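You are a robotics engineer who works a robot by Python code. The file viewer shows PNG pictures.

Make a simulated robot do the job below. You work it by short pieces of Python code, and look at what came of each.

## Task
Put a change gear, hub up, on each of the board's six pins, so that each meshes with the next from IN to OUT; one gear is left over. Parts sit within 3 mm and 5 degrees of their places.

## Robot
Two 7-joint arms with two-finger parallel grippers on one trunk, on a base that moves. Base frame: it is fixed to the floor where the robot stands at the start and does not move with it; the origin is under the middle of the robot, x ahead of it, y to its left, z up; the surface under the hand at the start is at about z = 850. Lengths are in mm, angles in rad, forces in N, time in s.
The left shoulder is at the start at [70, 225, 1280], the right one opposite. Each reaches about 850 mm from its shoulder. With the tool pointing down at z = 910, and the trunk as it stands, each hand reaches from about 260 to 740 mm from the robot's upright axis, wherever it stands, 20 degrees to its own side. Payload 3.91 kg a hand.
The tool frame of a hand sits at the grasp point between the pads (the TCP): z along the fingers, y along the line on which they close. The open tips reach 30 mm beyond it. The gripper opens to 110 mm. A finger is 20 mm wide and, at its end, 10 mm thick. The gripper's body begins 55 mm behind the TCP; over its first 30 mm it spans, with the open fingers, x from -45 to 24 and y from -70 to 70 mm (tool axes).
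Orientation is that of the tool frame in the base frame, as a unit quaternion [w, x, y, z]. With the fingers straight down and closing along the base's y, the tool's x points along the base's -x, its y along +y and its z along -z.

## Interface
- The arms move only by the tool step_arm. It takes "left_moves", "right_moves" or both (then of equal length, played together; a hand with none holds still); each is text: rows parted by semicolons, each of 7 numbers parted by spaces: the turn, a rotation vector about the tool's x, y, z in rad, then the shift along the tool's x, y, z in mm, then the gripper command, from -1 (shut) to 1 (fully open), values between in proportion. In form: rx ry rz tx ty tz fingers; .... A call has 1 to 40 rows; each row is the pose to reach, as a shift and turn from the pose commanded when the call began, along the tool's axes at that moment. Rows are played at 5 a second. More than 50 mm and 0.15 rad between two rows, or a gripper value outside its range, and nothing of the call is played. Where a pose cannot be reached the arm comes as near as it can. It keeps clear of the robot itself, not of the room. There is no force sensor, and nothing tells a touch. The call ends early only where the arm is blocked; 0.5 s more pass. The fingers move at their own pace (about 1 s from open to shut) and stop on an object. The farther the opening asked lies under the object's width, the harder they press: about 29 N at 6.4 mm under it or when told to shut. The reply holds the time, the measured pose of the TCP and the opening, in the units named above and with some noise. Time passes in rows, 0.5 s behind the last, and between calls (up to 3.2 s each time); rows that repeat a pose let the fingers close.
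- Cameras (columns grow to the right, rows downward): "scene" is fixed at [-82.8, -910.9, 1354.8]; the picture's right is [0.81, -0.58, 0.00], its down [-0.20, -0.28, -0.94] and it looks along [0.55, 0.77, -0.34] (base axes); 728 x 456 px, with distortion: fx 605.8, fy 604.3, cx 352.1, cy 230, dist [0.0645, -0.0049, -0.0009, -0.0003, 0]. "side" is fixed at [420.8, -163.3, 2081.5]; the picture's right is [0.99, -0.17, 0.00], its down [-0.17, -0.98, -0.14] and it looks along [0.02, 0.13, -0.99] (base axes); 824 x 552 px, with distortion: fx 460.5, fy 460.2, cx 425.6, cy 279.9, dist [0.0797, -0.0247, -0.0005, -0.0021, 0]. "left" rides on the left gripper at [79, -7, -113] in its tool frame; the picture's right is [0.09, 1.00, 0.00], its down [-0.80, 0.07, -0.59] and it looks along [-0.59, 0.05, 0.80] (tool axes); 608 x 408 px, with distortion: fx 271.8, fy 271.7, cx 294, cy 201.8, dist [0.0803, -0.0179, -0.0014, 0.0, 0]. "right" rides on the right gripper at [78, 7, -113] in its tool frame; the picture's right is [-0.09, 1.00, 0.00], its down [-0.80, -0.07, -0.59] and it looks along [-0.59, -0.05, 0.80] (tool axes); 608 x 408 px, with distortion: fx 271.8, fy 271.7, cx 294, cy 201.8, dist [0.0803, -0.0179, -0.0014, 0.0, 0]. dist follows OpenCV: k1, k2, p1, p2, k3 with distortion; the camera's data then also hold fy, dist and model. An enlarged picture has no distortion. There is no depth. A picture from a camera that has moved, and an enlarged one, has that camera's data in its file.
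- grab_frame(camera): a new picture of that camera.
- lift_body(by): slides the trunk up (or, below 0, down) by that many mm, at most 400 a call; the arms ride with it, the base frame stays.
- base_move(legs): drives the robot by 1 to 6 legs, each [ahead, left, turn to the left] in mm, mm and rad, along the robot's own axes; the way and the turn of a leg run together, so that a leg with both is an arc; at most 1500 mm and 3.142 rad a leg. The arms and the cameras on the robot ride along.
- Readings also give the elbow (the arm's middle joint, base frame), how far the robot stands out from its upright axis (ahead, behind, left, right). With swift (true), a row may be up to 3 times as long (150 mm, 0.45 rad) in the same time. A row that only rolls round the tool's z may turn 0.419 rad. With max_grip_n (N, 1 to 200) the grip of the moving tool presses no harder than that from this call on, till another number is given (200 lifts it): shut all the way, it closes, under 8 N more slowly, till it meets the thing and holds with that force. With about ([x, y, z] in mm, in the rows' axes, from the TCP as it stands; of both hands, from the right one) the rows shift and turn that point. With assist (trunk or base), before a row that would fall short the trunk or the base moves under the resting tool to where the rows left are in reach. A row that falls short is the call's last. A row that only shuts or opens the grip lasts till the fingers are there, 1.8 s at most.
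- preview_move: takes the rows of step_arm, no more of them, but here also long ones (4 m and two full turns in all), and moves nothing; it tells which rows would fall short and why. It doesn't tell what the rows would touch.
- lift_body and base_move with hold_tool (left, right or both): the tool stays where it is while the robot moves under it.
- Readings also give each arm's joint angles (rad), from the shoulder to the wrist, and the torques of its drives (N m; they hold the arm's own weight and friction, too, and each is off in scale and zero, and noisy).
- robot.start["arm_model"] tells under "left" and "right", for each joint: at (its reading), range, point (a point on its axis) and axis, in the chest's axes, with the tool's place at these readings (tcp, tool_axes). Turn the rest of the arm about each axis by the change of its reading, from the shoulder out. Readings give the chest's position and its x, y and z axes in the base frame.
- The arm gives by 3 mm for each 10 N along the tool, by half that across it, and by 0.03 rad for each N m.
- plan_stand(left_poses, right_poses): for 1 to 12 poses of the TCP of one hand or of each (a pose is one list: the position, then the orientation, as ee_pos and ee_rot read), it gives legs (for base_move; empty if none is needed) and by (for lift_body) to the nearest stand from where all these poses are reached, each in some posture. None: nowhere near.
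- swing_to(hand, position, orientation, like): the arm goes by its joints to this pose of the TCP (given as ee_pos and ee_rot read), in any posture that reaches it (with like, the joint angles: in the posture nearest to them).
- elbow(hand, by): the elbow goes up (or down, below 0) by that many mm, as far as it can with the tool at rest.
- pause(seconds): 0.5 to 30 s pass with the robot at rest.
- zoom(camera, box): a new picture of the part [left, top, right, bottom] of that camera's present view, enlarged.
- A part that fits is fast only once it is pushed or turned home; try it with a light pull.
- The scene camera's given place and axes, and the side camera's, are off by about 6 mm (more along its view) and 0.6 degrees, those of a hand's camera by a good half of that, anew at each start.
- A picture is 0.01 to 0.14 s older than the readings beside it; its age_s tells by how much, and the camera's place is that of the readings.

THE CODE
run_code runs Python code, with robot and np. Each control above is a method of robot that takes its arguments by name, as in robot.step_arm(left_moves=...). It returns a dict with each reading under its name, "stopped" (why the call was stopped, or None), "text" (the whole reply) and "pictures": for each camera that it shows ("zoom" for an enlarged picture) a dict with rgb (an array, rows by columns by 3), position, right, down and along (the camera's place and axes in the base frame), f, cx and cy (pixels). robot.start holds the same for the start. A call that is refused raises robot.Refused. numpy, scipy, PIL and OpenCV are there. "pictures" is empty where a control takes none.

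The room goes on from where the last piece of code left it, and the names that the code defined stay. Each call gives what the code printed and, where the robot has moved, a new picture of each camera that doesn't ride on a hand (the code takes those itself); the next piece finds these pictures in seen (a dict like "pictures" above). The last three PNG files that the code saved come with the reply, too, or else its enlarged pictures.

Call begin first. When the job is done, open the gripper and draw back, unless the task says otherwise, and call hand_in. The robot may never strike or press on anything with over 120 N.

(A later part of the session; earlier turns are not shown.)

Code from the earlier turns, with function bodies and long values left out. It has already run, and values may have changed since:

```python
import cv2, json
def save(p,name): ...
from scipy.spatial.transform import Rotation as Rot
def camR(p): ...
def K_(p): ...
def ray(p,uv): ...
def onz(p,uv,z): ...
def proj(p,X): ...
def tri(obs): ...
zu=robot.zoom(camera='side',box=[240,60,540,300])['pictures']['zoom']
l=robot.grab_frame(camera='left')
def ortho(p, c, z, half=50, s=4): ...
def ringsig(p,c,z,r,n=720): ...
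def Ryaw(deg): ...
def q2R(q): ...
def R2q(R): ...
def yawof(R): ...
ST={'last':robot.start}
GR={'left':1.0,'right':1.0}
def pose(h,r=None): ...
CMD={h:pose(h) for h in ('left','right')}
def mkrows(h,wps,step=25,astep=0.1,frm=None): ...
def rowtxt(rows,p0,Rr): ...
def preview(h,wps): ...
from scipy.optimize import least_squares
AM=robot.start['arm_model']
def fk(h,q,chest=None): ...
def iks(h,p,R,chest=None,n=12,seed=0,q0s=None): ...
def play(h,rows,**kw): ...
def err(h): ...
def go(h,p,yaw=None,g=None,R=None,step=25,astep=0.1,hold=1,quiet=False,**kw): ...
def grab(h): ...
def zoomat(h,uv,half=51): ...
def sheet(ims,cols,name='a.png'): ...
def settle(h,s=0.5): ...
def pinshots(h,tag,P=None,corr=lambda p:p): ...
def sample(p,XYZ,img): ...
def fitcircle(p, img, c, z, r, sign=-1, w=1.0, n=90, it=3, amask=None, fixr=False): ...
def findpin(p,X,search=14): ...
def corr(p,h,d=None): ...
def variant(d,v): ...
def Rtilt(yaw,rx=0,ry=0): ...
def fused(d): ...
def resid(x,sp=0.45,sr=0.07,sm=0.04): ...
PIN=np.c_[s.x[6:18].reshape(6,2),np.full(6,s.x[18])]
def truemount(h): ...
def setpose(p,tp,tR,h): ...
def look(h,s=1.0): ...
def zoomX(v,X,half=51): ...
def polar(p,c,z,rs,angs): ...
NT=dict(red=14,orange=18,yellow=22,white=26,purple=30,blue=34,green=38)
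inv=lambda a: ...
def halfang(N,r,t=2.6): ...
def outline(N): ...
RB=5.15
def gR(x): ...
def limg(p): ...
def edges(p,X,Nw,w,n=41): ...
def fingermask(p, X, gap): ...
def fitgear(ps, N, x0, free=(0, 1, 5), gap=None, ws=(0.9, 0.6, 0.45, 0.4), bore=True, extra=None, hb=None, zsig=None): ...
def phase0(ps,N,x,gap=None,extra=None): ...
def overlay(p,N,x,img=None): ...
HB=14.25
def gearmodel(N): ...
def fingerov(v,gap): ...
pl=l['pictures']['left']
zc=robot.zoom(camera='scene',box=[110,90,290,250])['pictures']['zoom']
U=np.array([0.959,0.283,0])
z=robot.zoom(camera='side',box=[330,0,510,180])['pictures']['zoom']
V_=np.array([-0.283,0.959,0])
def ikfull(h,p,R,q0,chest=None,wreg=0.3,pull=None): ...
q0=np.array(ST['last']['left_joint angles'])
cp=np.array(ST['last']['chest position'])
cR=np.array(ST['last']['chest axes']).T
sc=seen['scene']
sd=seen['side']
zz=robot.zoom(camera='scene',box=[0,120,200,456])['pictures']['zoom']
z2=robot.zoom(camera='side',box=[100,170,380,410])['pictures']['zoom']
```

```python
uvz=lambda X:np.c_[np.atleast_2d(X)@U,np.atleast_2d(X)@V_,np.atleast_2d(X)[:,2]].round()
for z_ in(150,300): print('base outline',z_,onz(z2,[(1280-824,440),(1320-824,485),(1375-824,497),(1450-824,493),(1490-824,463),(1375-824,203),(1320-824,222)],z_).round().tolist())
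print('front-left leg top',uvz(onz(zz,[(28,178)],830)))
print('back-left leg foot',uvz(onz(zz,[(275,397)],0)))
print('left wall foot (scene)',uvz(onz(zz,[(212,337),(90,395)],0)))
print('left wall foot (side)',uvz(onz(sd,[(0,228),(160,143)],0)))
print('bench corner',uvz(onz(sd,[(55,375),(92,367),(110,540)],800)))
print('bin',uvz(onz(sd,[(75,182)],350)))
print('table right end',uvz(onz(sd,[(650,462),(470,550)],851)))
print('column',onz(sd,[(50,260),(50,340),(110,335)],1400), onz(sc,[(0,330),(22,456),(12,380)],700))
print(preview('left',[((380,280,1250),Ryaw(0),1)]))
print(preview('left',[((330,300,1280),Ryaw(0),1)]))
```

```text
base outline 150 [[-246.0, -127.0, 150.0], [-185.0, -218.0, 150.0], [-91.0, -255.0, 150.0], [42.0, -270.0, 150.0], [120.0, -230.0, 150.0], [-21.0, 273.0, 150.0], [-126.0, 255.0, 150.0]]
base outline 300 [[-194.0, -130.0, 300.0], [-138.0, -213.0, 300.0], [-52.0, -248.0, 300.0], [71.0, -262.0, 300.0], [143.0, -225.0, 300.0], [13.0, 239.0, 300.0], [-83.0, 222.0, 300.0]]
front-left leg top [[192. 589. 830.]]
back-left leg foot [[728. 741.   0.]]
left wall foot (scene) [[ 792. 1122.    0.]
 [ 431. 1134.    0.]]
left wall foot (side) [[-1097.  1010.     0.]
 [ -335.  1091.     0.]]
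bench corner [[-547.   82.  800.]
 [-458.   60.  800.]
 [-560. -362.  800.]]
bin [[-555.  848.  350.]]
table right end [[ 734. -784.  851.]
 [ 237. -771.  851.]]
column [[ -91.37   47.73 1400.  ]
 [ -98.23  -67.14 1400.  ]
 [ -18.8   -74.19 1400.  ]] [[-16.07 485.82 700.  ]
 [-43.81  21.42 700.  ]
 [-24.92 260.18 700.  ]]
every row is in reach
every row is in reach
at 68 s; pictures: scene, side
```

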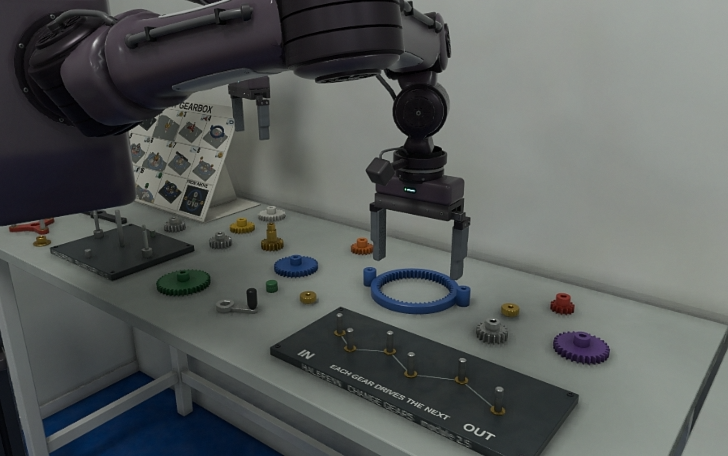

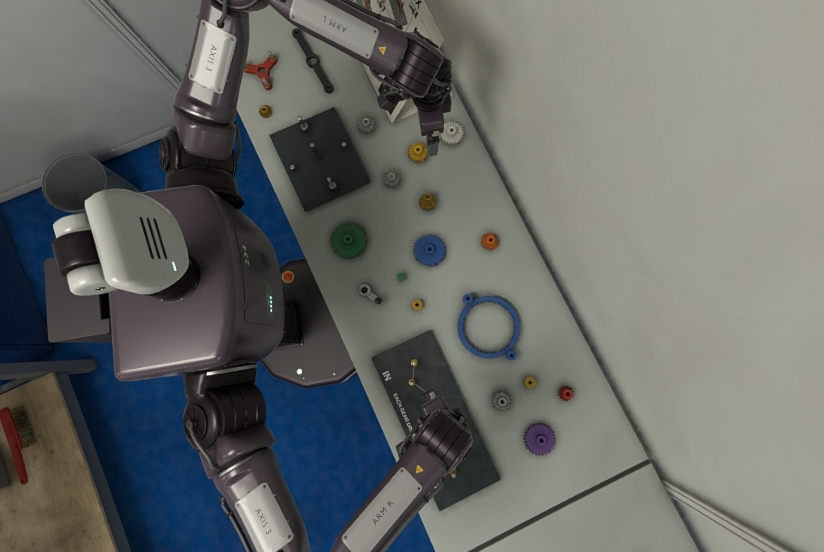

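```python
def basepose():
    r=ST['last'];x,y,h=r['robot x, y, heading'];ax=np.array(r['chest axes'][0]);return np.array([x,y]),np.arctan2(ax[1],ax[0])
def drive(x,y,hdeg,turn_first=False):
    p0,h0=basepose();h1=np.radians(hdeg);hh=h1 if turn_first else h0
    d=np.array([x,y])-p0;leg=[float(np.cos(hh)*d[0]+np.sin(hh)*d[1]),float(-np.sin(hh)*d[0]+np.cos(hh)*d[1]),0.]
    legs=[leg] if np.linalg.norm(d)>3 else []
    if abs(h1-h0)>0.01: legs=([[0.,0.,float(h1-h0)]]+legs) if turn_first else legs+[[0.,0.,float(h1-h0)]]
    r=robot.base_move(legs=legs);ST['last']=r;print('base',r['stopped'],r['robot x, y, heading']);settle('right',1.0)
    p1,h1=basepose();Rz=Rot.from_euler('z',h1-h0).as_matrix()
    for h in CMD:
        CMD[h]=(Rz@(CMD[h][0]-np.r_[p0,0])+np.r_[p1,0],Rz@CMD[h][1]);print(h,pose(h)[0],'err',err(h))
    return r
go('left',(480,300,1200),0,step=35);go('left',(330,300,1280),0,step=35)
go('right',(430,-200,1080),0,step=35)
r=drive(44,169,30);print(r['text'])
```

```text
left at [ 480.   297.2 1202.9] err [ 0.  -2.8  2.9] [ 0.    0.   -0.11] gap 110.0 q [-0.49  2.46  0.62  1.73 -1.34  0.73  2.31]
left at [ 329.8  299.9 1280. ] err [-0.2 -0.1  0. ] [ 0.    0.11 -0.11] gap 110.0 q [ 0.21  2.48  0.34  2.15 -1.39  1.04  2.33]
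right at [ 429.2 -201.4 1081.3] err [-0.8 -1.4  1.3] [-0.23  0.11 -0.23] gap 110.1 q [ 2.2   0.8  -2.11  2.04 -1.32  0.34  2.75]
base None [47.0, 168.8, 0.525]
left [ 178.6  588.4 1280.7] err (array([-5.8 , -4.42,  0.7 ]), array([-0.14,  0.08,  0.  ]))
right [ 517.1  205.7 1081. ] err (array([-4.74, -4.83,  1.  ]), array([-0.11, -0.03, -0.22]))
time_s: 76.6
left_ee_pos: [179.1, 587.9, 1280.8]
left_ee_rot: [-0.001, -0.26, 0.966, 0.0]
left_finger_gap: 110.0
left_joint angles: [0.211, 2.471, 0.34, 2.159, -1.386, 1.035, 2.33]
left_joint torques: [4.98, 4.58, 3.67, -6.59, 0.2, 0.02, -0.02]
left_elbow: [-126.8, 537.2, 1519.4]
right_ee_pos: [517.5, 205.2, 1080.8]
right_ee_rot: [0.0, -0.258, 0.966, -0.001]
right_finger_gap: 110.1
right_joint angles: [2.196, 0.801, -2.108, 2.044, -1.319, 0.342, 2.744]
right_joint torques: [11.86, -2.39, 4.43, -1.57, 0.41, -0.05, 0.05]
right_elbow: [480.3, -77.3, 1402.4]
trunk travel left (down, up): [-777.0, 163.0]
robot x, y, heading: [47.0, 168.8, 0.525]
stands out: [478.0, 265.0, 484.0, 504.0]
chest position: [49.4, 167.8, 1282.2]
chest axes: [[0.865, 0.5018, -0.003], [-0.5018, 0.865, 0.0003], [0.0028, 0.0013, 1.0]]
at 78 s; pictures: scene, side
```

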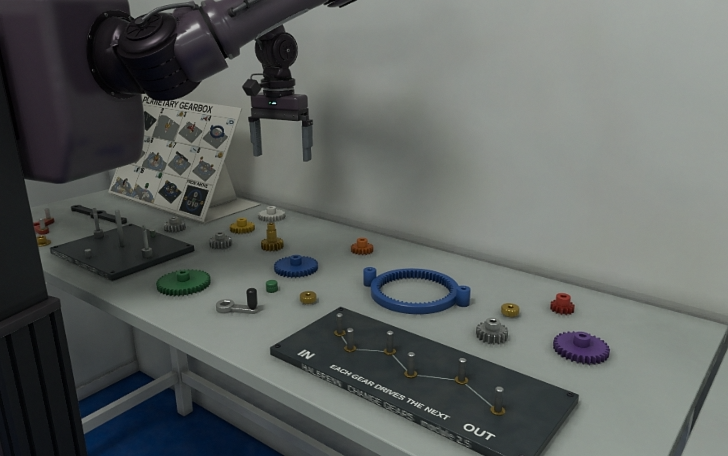

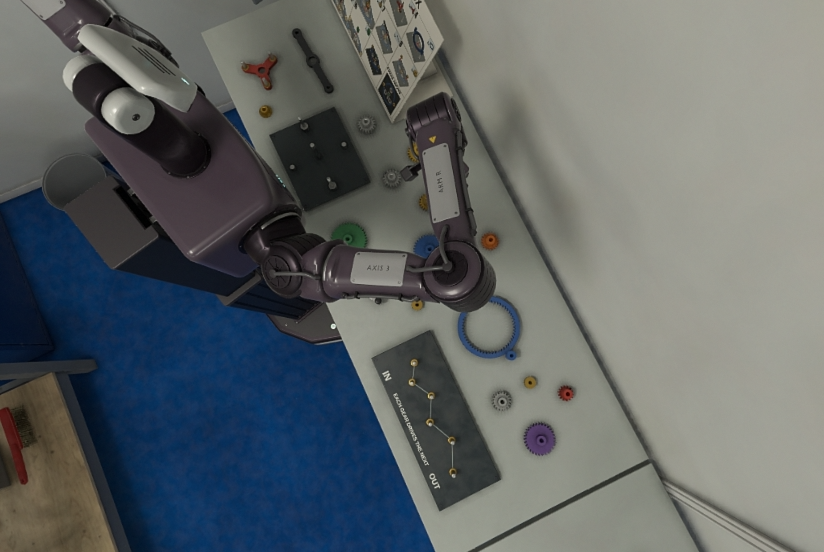

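```python
def resync(h):
    v=look(h,0.5);CMD[h]=(v['tp'].copy(),Ryaw(yawof(v['tR'])));return v
resync('right');resync('left')
q0=np.array(ST['last']['right_joint angles'])
for y in(16,25,35,45):
    q,e=ikfull('right',np.array([588,399,893.]),Ryaw(y),q0);pts=np.array(fk('right',q)[2]);print(y,q,round(e,2),uvz(pts[3:6]).tolist())
    print(preview('right',[((560,330,1000),Ryaw(y),1),((588,399,980),Ryaw(y),1),((588,399,893),Ryaw(y),1)]))
```

```text
16 [ 1.61  0.04 -2.23  0.96 -1.02  0.39  2.83] 0.0 [[503.0, 17.0, 1282.0], [650.0, 225.0, 1152.0], [677.0, 216.0, 1083.0]]
every row is in reach
25 [ 1.62  0.04 -2.26  0.98 -1.    0.41  2.7 ] 0.0 [[503.0, 18.0, 1285.0], [648.0, 225.0, 1152.0], [677.0, 216.0, 1083.0]]
every row is in reach
35 [ 1.64  0.03 -2.3   0.99 -0.97  0.44  2.56] 0.0 [[502.0, 20.0, 1290.0], [646.0, 224.0, 1151.0], [677.0, 216.0, 1083.0]]
every row is in reach
45 [ 1.65  0.02 -2.34  1.   -0.93  0.46  2.41] 0.0 [[501.0, 23.0, 1294.0], [644.0, 224.0, 1150.0], [677.0, 216.0, 1083.0]]
every row is in reach
at 79 s; pictures: scene, side
```

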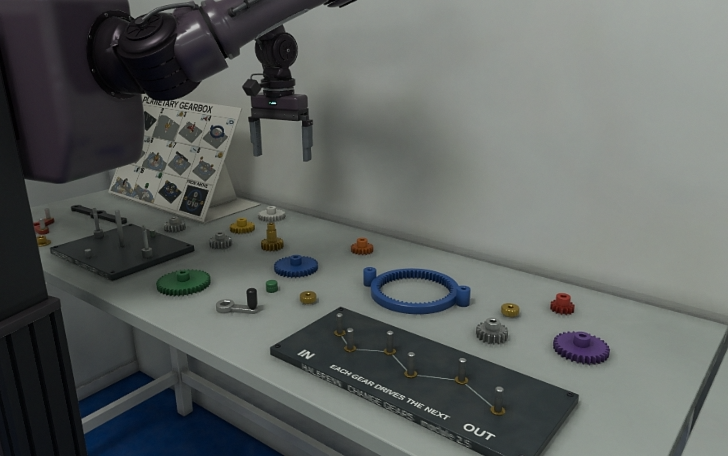

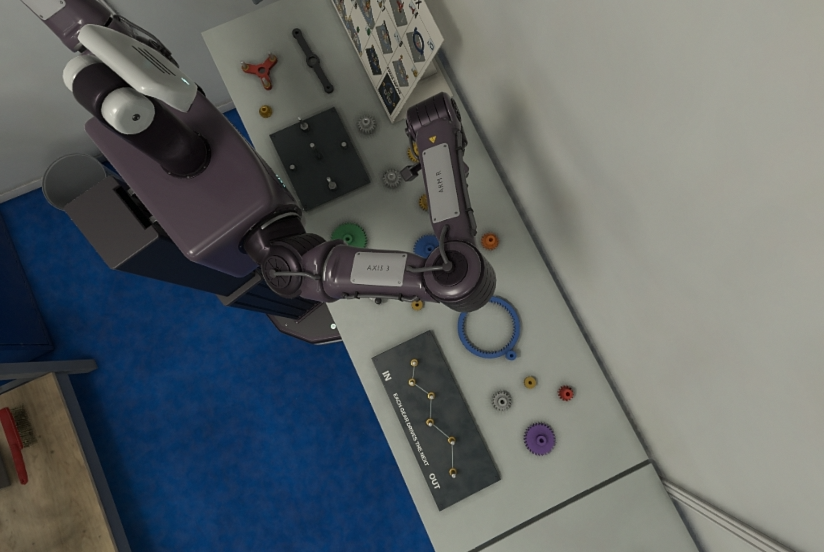

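```python
gcmd=lambda mm:mm/55-1
go('right',(550,300,1020),20,g=gcmd(50));go('right',(575,355,975),20)
va=look('right')
def findgear(v,name,c0,zf=861,gap=None,search=12,half=None):
    N=NT[name];rp=1.25*N
    dist=np.linalg.norm(np.r_[c0[:2],zf]-v['position']);half=half or max(51,int((rp+12)/dist*272*1.6))
    zb=zoomX(v,np.r_[c0[:2],zf+3],half);zh=zoomX(v,np.r_[c0[:2],zf+10])
    # bore by ring template
    s=8;X=np.r_[c0[:2],zf+HB];o=ortho(zh,X,X[2],search+13,s).astype(float);b=np.log(o.sum(2)+20)
    yy,xx=np.mgrid[-70:71,-70:71];rr=np.hypot(xx,yy)/s
    k=((rr>6)&(rr<8.5))/((rr>6)&(rr<8.5)).sum()-((rr>2.5)&(rr<5))/((rr>2.5)&(rr<5)).sum()
    m=cv2.filter2D(b,-1,k)[104:-104,104:-104];i,j=np.unravel_index(m.argmax(),m.shape)
    c=(X[0]+(j+.5)/s-search,X[1]-((i+.5)/s-search))
    c=fitcircle(zh,np.log(zh['rgb'].sum(2)+20.),c,X[2],RB,sign=1,w=0.9)[0]
    x=np.array([c[0],c[1],zf,0,0,0.]);x[5]=phase0([zb,zh],N,x,gap)
    x,info=fitgear([zb,zh],N,x,free=(0,1,2,5),gap=gap)
    print(name,x[:3],'phase',round(np.degrees(x[5]),2),info)
    return x,[overlay(zb,N,x),overlay(zh,N,x)]
xw,ims=findgear(va,'white',(588,399),gap=50)
sheet([va['rgb']]+ims,3)
```

```text
right at [ 548.6  301.2 1020.2] err [-1.4  1.2  0.2] [0.11 0.02 0.15] gap 50.6 q [ 1.97  0.48 -2.1   1.68 -1.19  0.31  2.91]
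right at [574.8 356.6 975. ] err [-0.2  1.6  0. ] [0.11 0.02 0.15] gap 50.6 q [ 1.8   0.29 -2.09  1.36 -1.17  0.3   2.81]
white [584.97 399.94 861.1 ] phase -4.46 {'n': 444, 'inl': 0.94, 'med': -0.036, 'mad': 0.046, 'bore': 0.052}
at 83 s; pictures: scene, side, a.png
```

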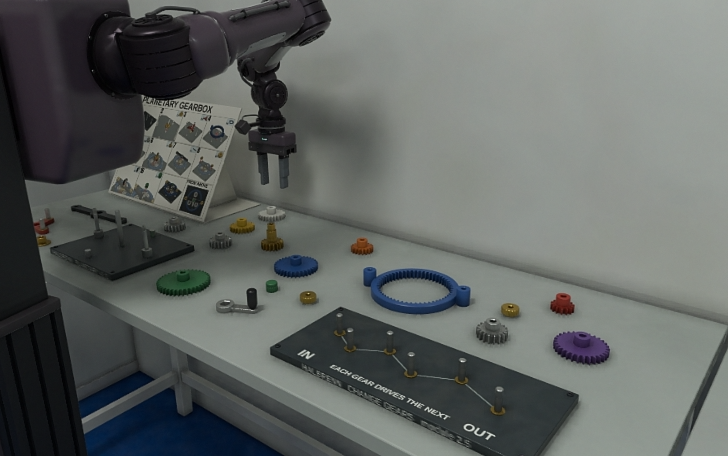

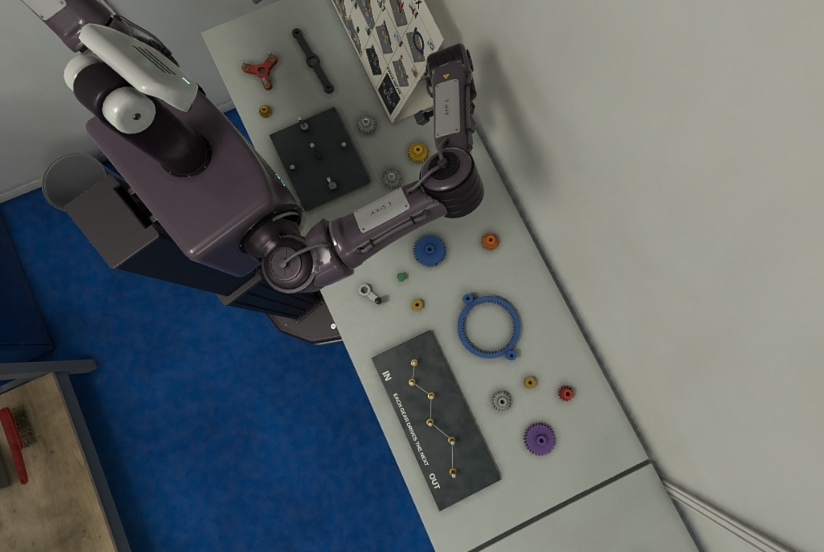

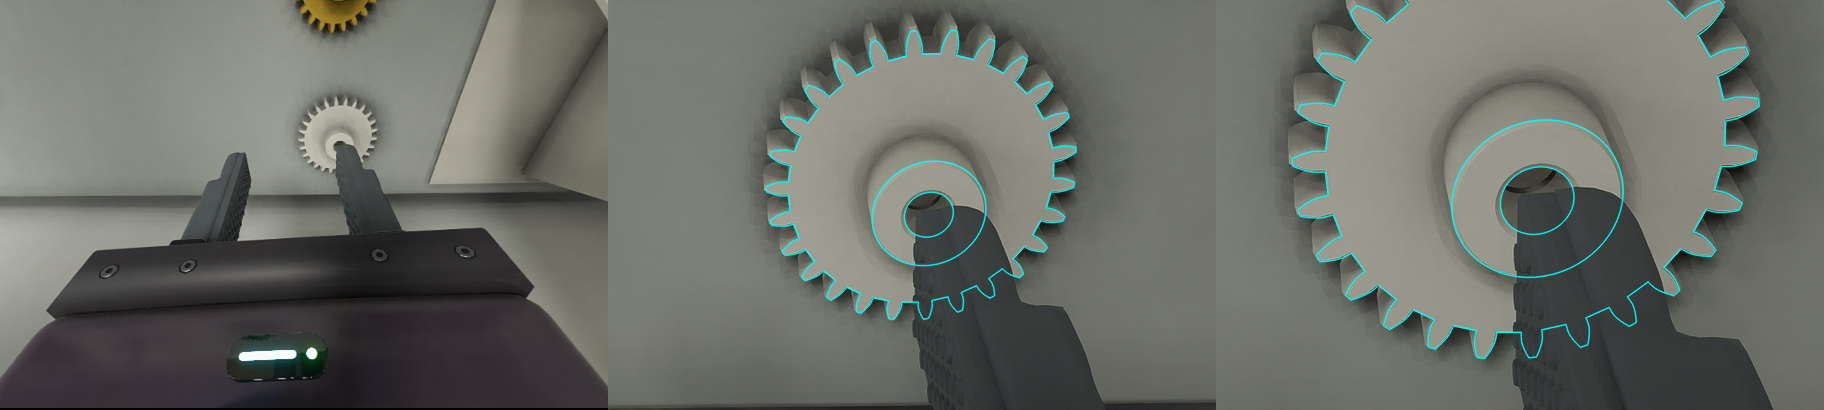

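```python
print('card base',uvz(onz(va,[(429,183),(493,0)],852)),'table back',uvz(onz(va,[(50,196),(300,195)],851)),'gear',uvz(xw[:3]))
def servo(h,p,yaw=None,R=None,n=2,tol=0.35,quiet=False,step=25):
    R=R if R is not None else Ryaw(yaw);p=np.array(p,float)
    go(h,p+OFF[h][0],R=Rot.from_rotvec(OFF[h][1]).as_matrix()@R,quiet=True,step=step)
    for k in range(n+1):
        v=look(h,0.6);dp=p-v['tp'];dr=Rot.from_matrix(R@v['tR'].T).as_rotvec()
        if k==n or (np.abs(dp).max()<tol and np.degrees(np.abs(dr).max())<0.15): break
        go(h,CMD[h][0]+dp*0.9,R=Rot.from_rotvec(dr*0.9).as_matrix()@CMD[h][1],quiet=True)
    OFF[h]=(CMD[h][0]-v['tp'],Rot.from_matrix(CMD[h][1]@v['tR'].T).as_rotvec())
    if not quiet: print('servo',v['tp'],'miss',dp,np.degrees(dr),'it',k,'q',np.array(ST['last'][h+'_joint angles']))
    return v
OFF={'right':(np.zeros(3),np.zeros(3))}
go('right',(580,375,935),18)
va=servo('right',(xw[0],xw[1],920),18)
xw,ims=findgear(va,'white',xw,gap=50)
z=robot.zoom(camera='scene',box=[190,90,350,240])['pictures']['zoom']
sheet([va['rgb']]+ims+[z['rgb']],2)
```

```text
card base [[728. 315. 852.]
 [583. 314. 852.]] table back [[738. -70. 851.]
 [741. 185. 851.]] gear [[674. 218. 861.]]
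right at [580.  373.6 935. ] err [ 0.  -1.4  0. ] [-0.05  0.34  0.42] gap 50.6 q [ 1.68  0.21 -2.08  1.19 -1.15  0.28  2.79]
servo [585.13 400.8  919.53] miss [-0.16 -0.86  0.47] [-0.19 -0.11  0.09] it 2 q [ 1.63  0.1  -2.09  1.03 -1.14  0.3   2.76]
white [598.76 389.06 856.27] phase 0.94 {'n': 34, 'inl': 0.65, 'med': -0.042, 'mad': 0.119}
at 89 s; pictures: scene, side, a.png
```

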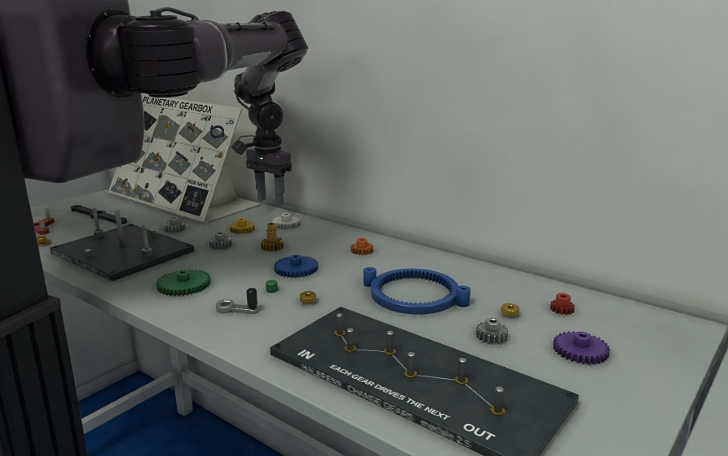

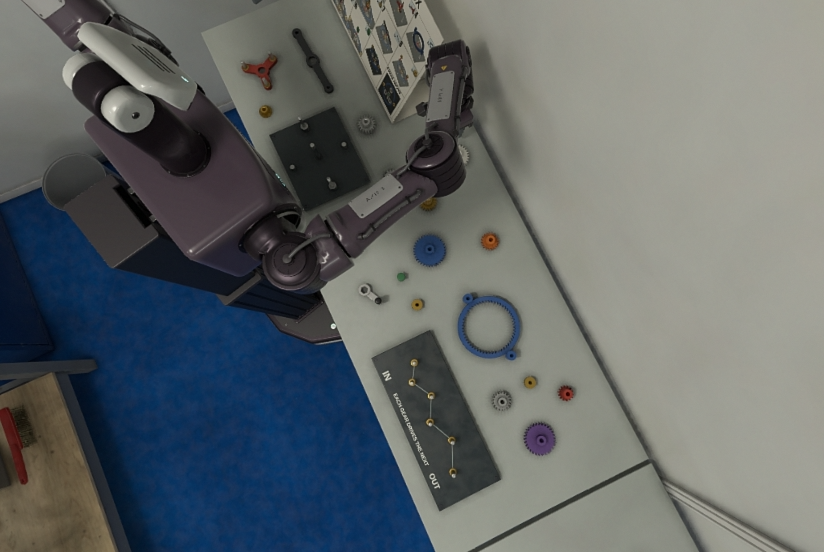

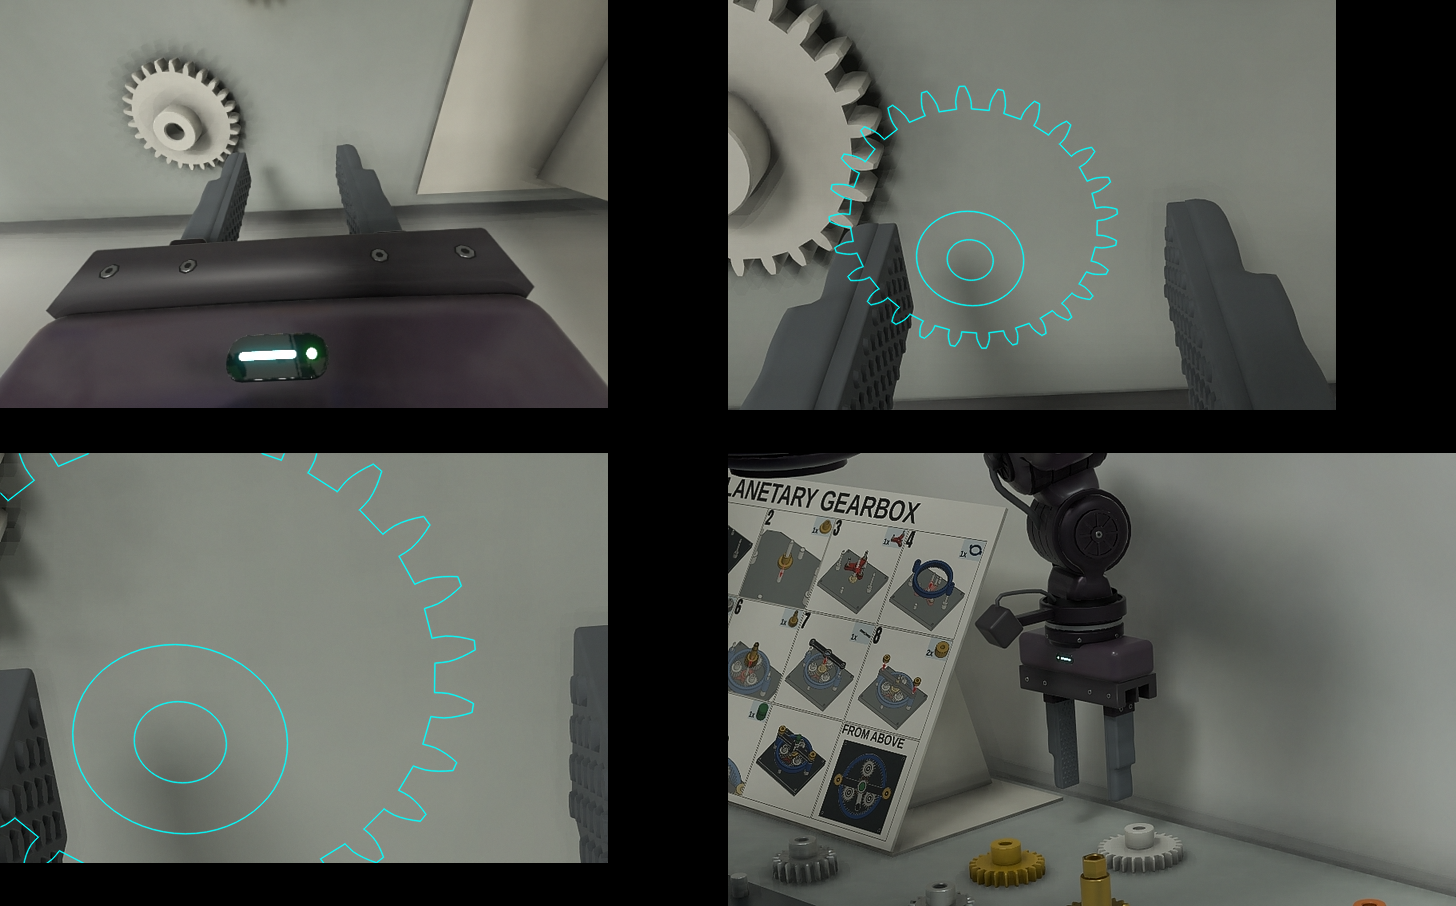

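```python
c=onz(va,(175,131),875.5)[0];print('white now',c)
go('right',(585,400,960));go('right',(c[0],c[1],960),18)
va=look('right');xw,ims=findgear(va,'white',c,gap=50)
s0=robot.start['pictures']['scene']['rgb'].astype(int);s1=grab('scene')['rgb'].astype(int)
d=np.clip(np.abs(s1-s0)*3,0,255).astype(np.uint8)
sheet([va['rgb']]+ims+[d],2)
```

```text
white now [586.79 330.62 875.5 ]
right at [584.8 399.7 959.1] err [-0.2 -0.3 -0.9] [ 0.11 -0.05  0.23] gap 50.6 q [ 1.7   0.14 -2.05  1.08 -1.21  0.32  2.76]
right at [585.9 329.9 960.3] err [-0.89 -0.72  0.3 ] [ 0.24 -0.08 -0.05] gap 50.6 q [ 1.73  0.39 -2.02  1.38 -1.21  0.21  2.78]
white [587.3  329.72 861.05] phase -4.24 {'n': 621, 'inl': 0.91, 'med': -0.022, 'mad': 0.045, 'bore': 0.034}
at 92 s; pictures: scene, side, a.png
```

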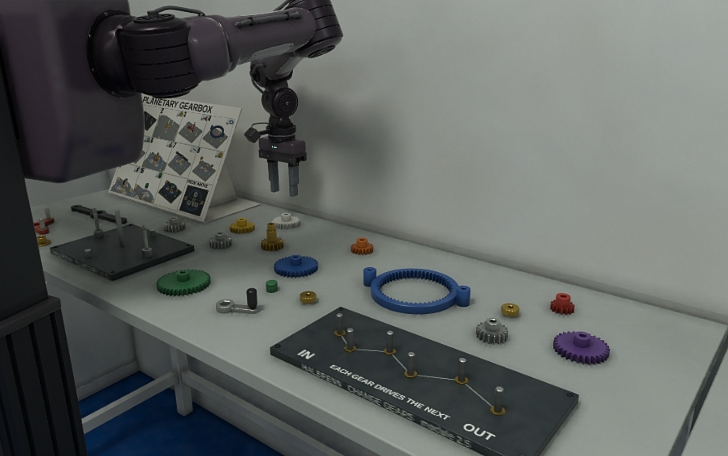

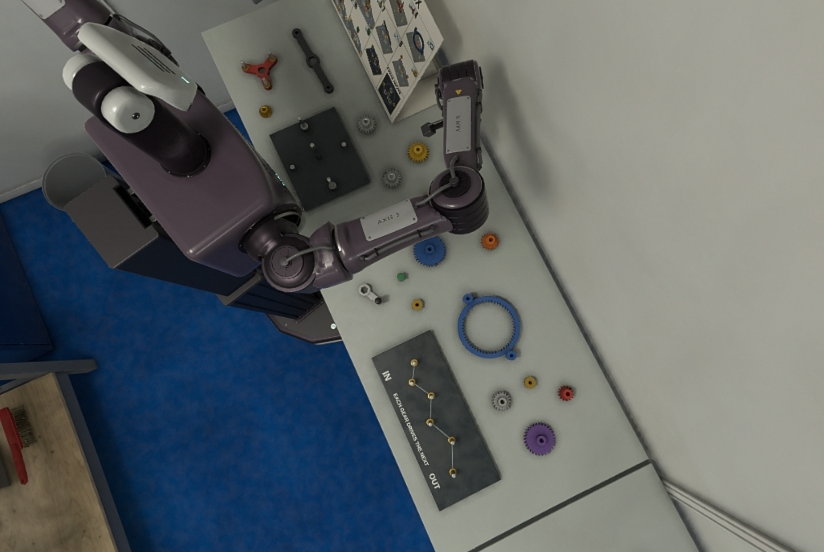

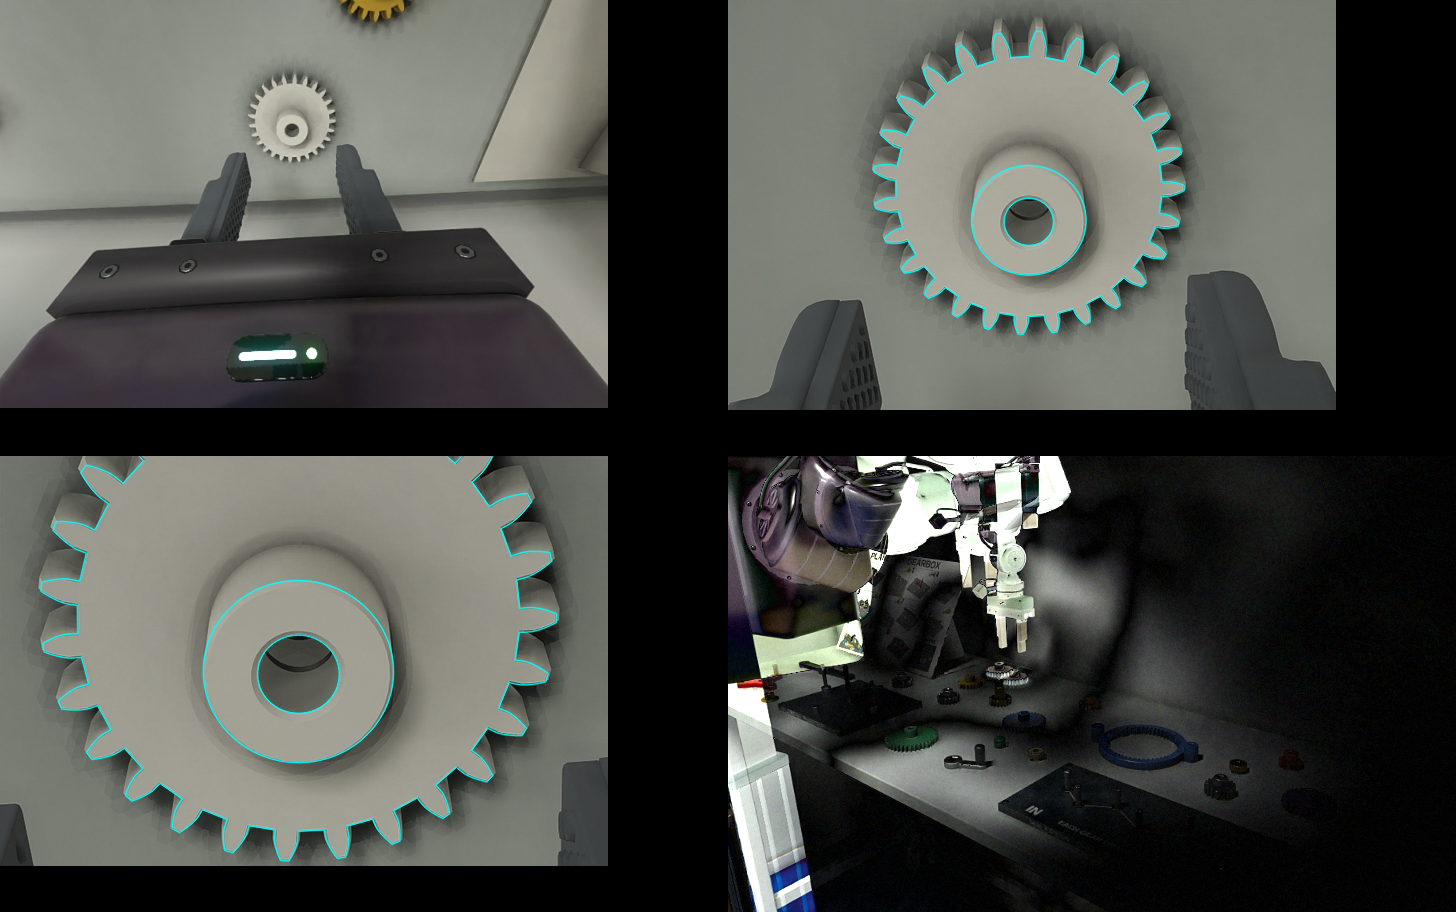

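```python
va=servo('right',(xw[0],xw[1],915),18,n=1)
x2,ims=findgear(va,'white',xw,gap=50)
assert np.linalg.norm(x2[:2]-xw[:2])<3
d=x2[:3]+[0,0,32.5]-va['tp'];go('right',CMD['right'][0]+d,step=8)
vb=look('right',0.6);x3,ims2=findgear(vb,'white',x2,gap=50)
print('in tool',vb['tR'].T@(x3[:3]-vb['tp']))
sheet([va['rgb']]+ims+[vb['rgb']]+ims2,3)
```

```text
servo [587.54 329.02 914.65] miss [-0.24  0.7   0.35] [ 0.07 -0.23  0.16] it 1 q [ 1.66  0.35 -2.09  1.31 -1.12  0.2   2.78]
white [587.29 329.73 860.85] phase -4.23 {'n': 515, 'inl': 0.9, 'med': -0.031, 'mad': 0.043, 'bore': 0.026}
right at [588.  331.3 892.7] err [ 0.76  0.26 -1.62] [-0.05  0.47  0.01] gap 50.6 q [ 1.62  0.33 -2.1   1.27 -1.09  0.18  2.76]
white [587.36 330.87 860.7 ] phase -4.19 {'n': 410, 'inl': 0.9, 'med': -0.034, 'mad': 0.046, 'bore': 0.026}
in tool [-0.19 -0.21 31.99]
at 97 s; pictures: scene, side, a.png
```

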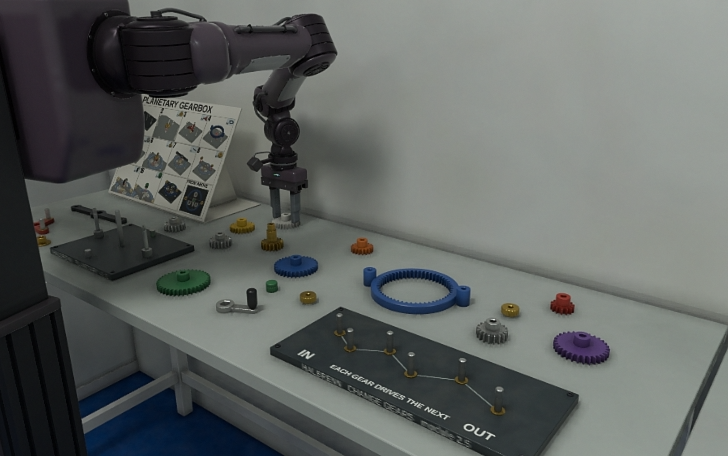

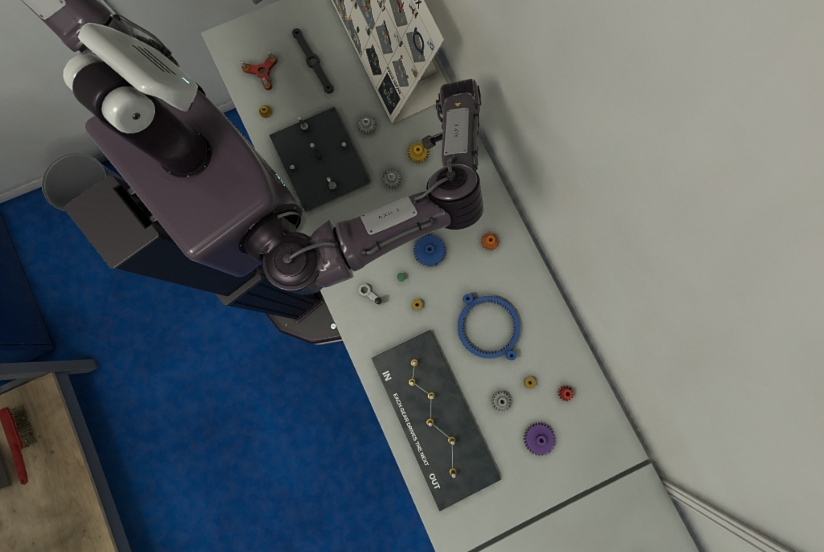

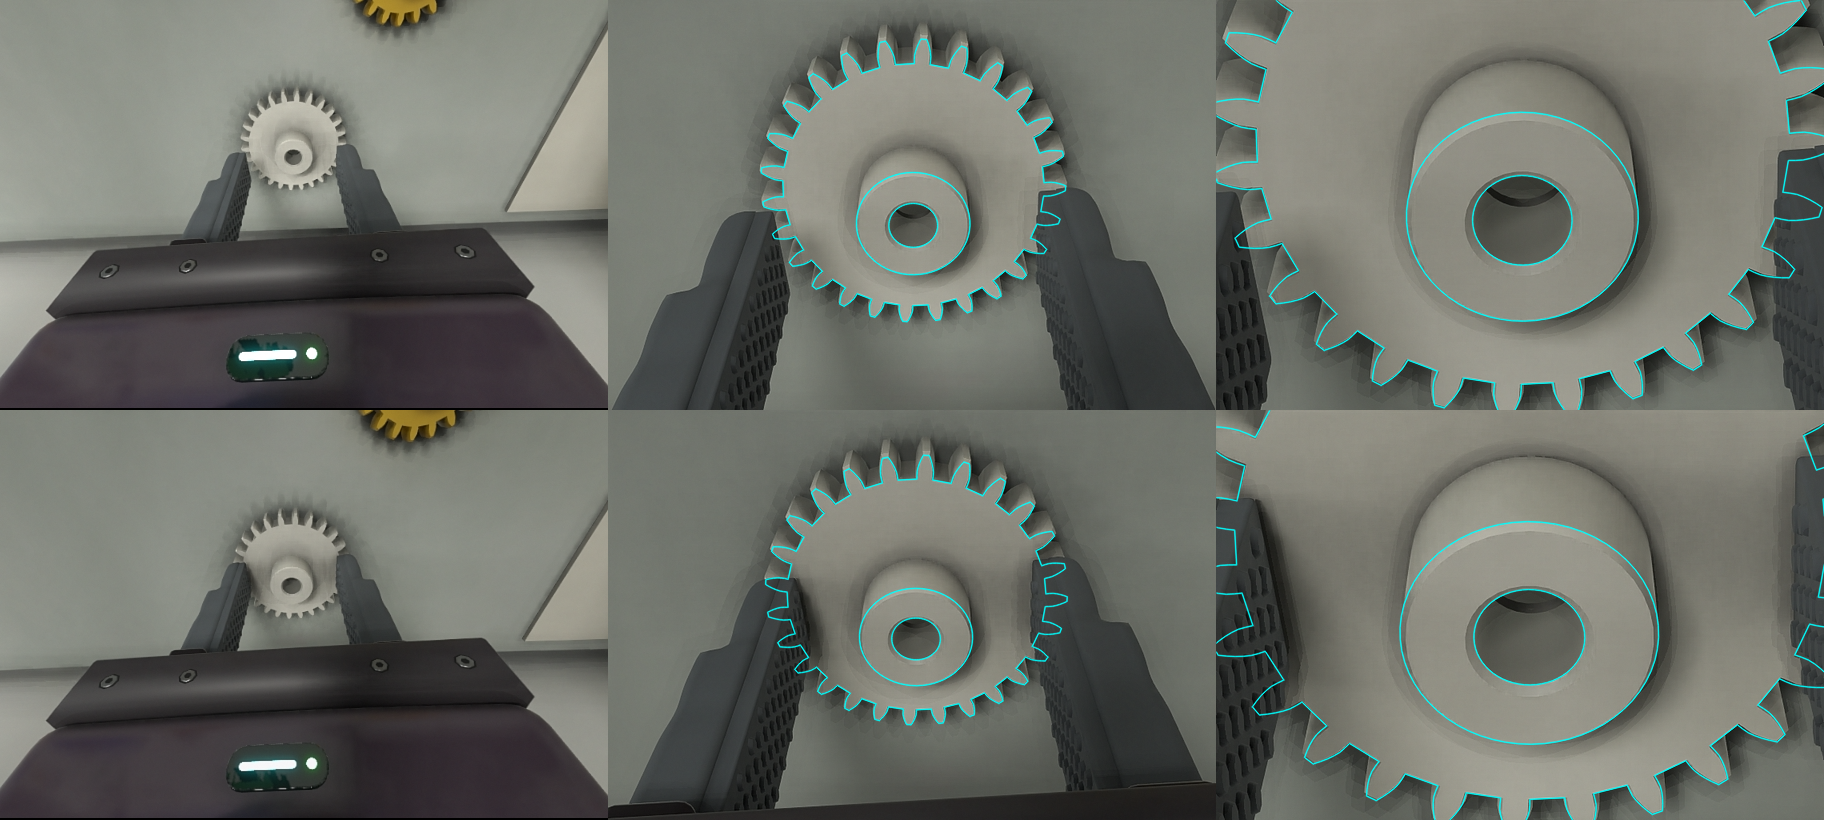

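```python
def grip(h,mm,n=4):
    r=play(h,[(CMD[h][0],CMD[h][1],float(np.clip(gcmd(mm),-1,1)))]*n);print('gap',r[h+'_finger_gap']);return r
HELD={}
def inhand(v,name,x0=None,show=True):
    # full pose of the held gear in the world as of view v; stores it in the tool frame
    N=NT[name];rp=1.25*N;gap=24
    if x0 is None:
        if name in HELD: c,Rg=HELD[name];c=v['tp']+v['tR']@c;Rg=v['tR']@Rg;x0=toX(c,Rg)
        else: x0=np.r_[v['tp']+v['tR']@[0,0,32],0,0,np.nan]
    x=np.array(x0,float);zb=zoomX(v,x[:3]+[0,0,3],max(51,int((rp+10)/165*272*1.55)));zh=zoomX(v,x[:3]+[0,0,8]);ps=[zb,zh]
    if N>=26:
        for a in(-50,50):
            ps.append(zoomX(v,x[:3]+v['tR']@[0.8*rp*np.cos(np.radians(a)),0.8*rp*np.sin(np.radians(a)),0]))
        ps.append(zoomX(v,x[:3]+v['tR']@[-0.7*rp,0,0]))
    c=fitcircle(zh,np.log(zh['rgb'].sum(2)+20.),x[:3],x[2]+HB,RB,sign=1,w=1.3)[0];x[:2]=c[:2]
    x[5]=phase0(ps,N,x,gap)
    x,info=fitgear(ps,N,x,free=(0,1,2,5),gap=gap,ws=(0.9,0.6));x,info=fitgear(ps,N,x,free=(0,1,2,3,4,5),gap=gap,ws=(0.6,0.45,0.4))
    HELD[name]=(v['tR'].T@(x[:3]-v['tp']),v['tR'].T@gR(x))
    ax=HELD[name][1][:,2];print('held',name,HELD[name][0],'tilt in tool',np.degrees(ax[:2]),'world tilt',np.degrees(x[3:5]),info)
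    return x,[overlay(p,N,x) for p in ps[:2]]
def toX(c,Rg):
    z=Rg[:,2];a=np.cross([0,0,1],z);s=np.linalg.norm(a);rv=a/s*np.arcsin(s) if s>1e-9 else np.zeros(3)
    M=Rot.from_rotvec(rv).as_matrix().T@Rg;return np.r_[c,rv[:2],np.arctan2(M[1,0],M[0,0])]
grip('right',29,3);grip('right',0,5)
go('right',CMD['right'][0]+[0,0,50],step=12)
v=look('right');x,ims=inhand(v,'white');sheet([v['rgb']]+ims,3)
```

```text
gap 29.3
gap 23.0
right at [587.1 331.  943.7] err [-0.14 -0.04 -0.62] [-0.22  0.09 -0.1 ] gap 23.0 q [ 1.7   0.37 -2.04  1.35 -1.18  0.21  2.78]
held white [-0.64  0.   32.61] tilt in tool [-0.06 -0.38] world tilt [0.12 0.02] {'n': 609, 'inl': 0.85, 'med': -0.02, 'mad': 0.032, 'bore': 0.018}
at 103 s; pictures: scene, side, a.png
```

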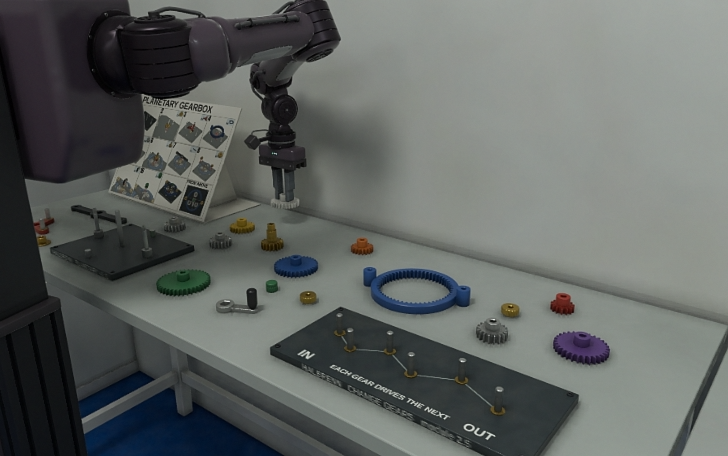

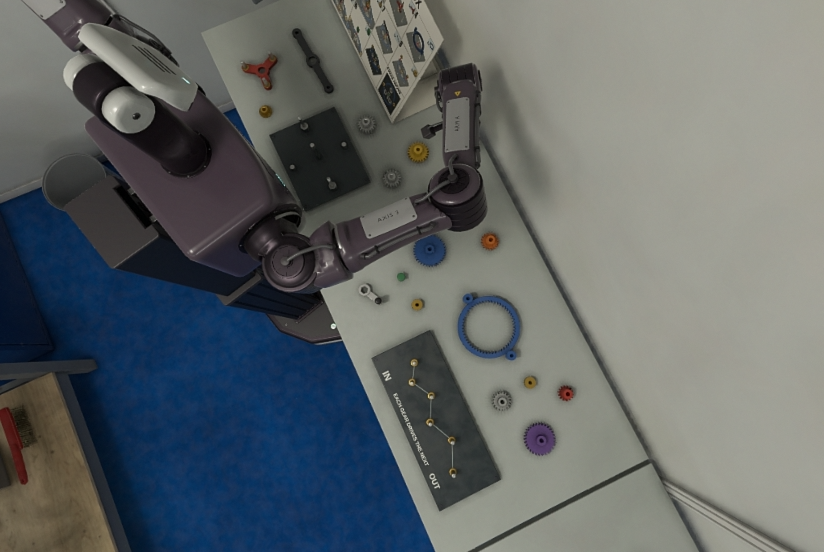

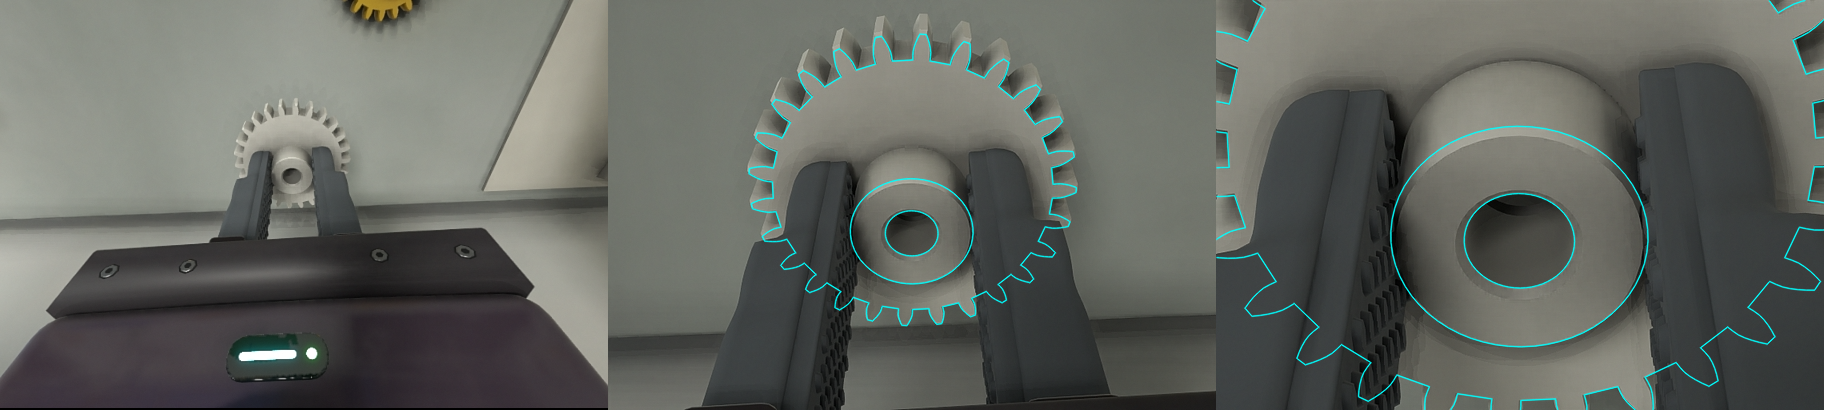

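```python
go('right',(570,300,1020),25);go('right',(517,205,1040),40)
drive(0,0,0,turn_first=True);resync('right');resync('left');OFF['right']=(np.zeros(3),np.zeros(3))
print(preview('right',[((PIN[0][0],PIN[0][1],975),Ryaw(20),GR['right'])]))
go('right',(PIN[0][0],PIN[0][1],975),20)
v=look('right');im=v['rgb'].copy()
for X in PIN: cv2.circle(im,tuple(np.round(proj(v,X)[0]).astype(int).tolist()),3,(255,0,0),-1)
x,ims=inhand(v,'white');sheet([im]+ims,3)
```

```text
right at [ 569.4  299.6 1018.7] err [-0.6 -0.4 -1.3] [-0.3   0.29  0.07] gap 23.0 q [ 1.86  0.5  -2.    1.58 -1.29  0.26  2.71]
right at [ 517.5  204.4 1039. ] err [ 0.5 -0.6 -1. ] [-0.03 -0.25  0.13] gap 23.0 q [ 2.05  0.82 -2.08  2.04 -1.29  0.22  2.57]
base None [2.6, -2.1, -0.001]
left [ 327.   295.7 1282.1] err (array([0.06, 2.37, 0.91]), array([-0.23,  0.11,  0.02]))
right [ 427.  -205.4 1038.5] err (array([ 0.  ,  1.56, -1.5 ]), array([0.23, 0.02, 0.03]))
every row is in reach
right at [ 382.3 -206.4  974.2] err [ 0.15  0.44 -0.8 ] [ 0.21  0.15 -0.08] gap 23.0 q [ 1.93  0.87 -2.15  2.15 -1.19  0.03  2.44]
held white [-0.62  0.01 32.6 ] tilt in tool [-0.1  -0.37] world tilt [0.54 0.4 ] {'n': 627, 'inl': 0.83, 'med': -0.024, 'mad': 0.035, 'bore': 0.019}
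at 113 s; pictures: scene, side, a.png
```

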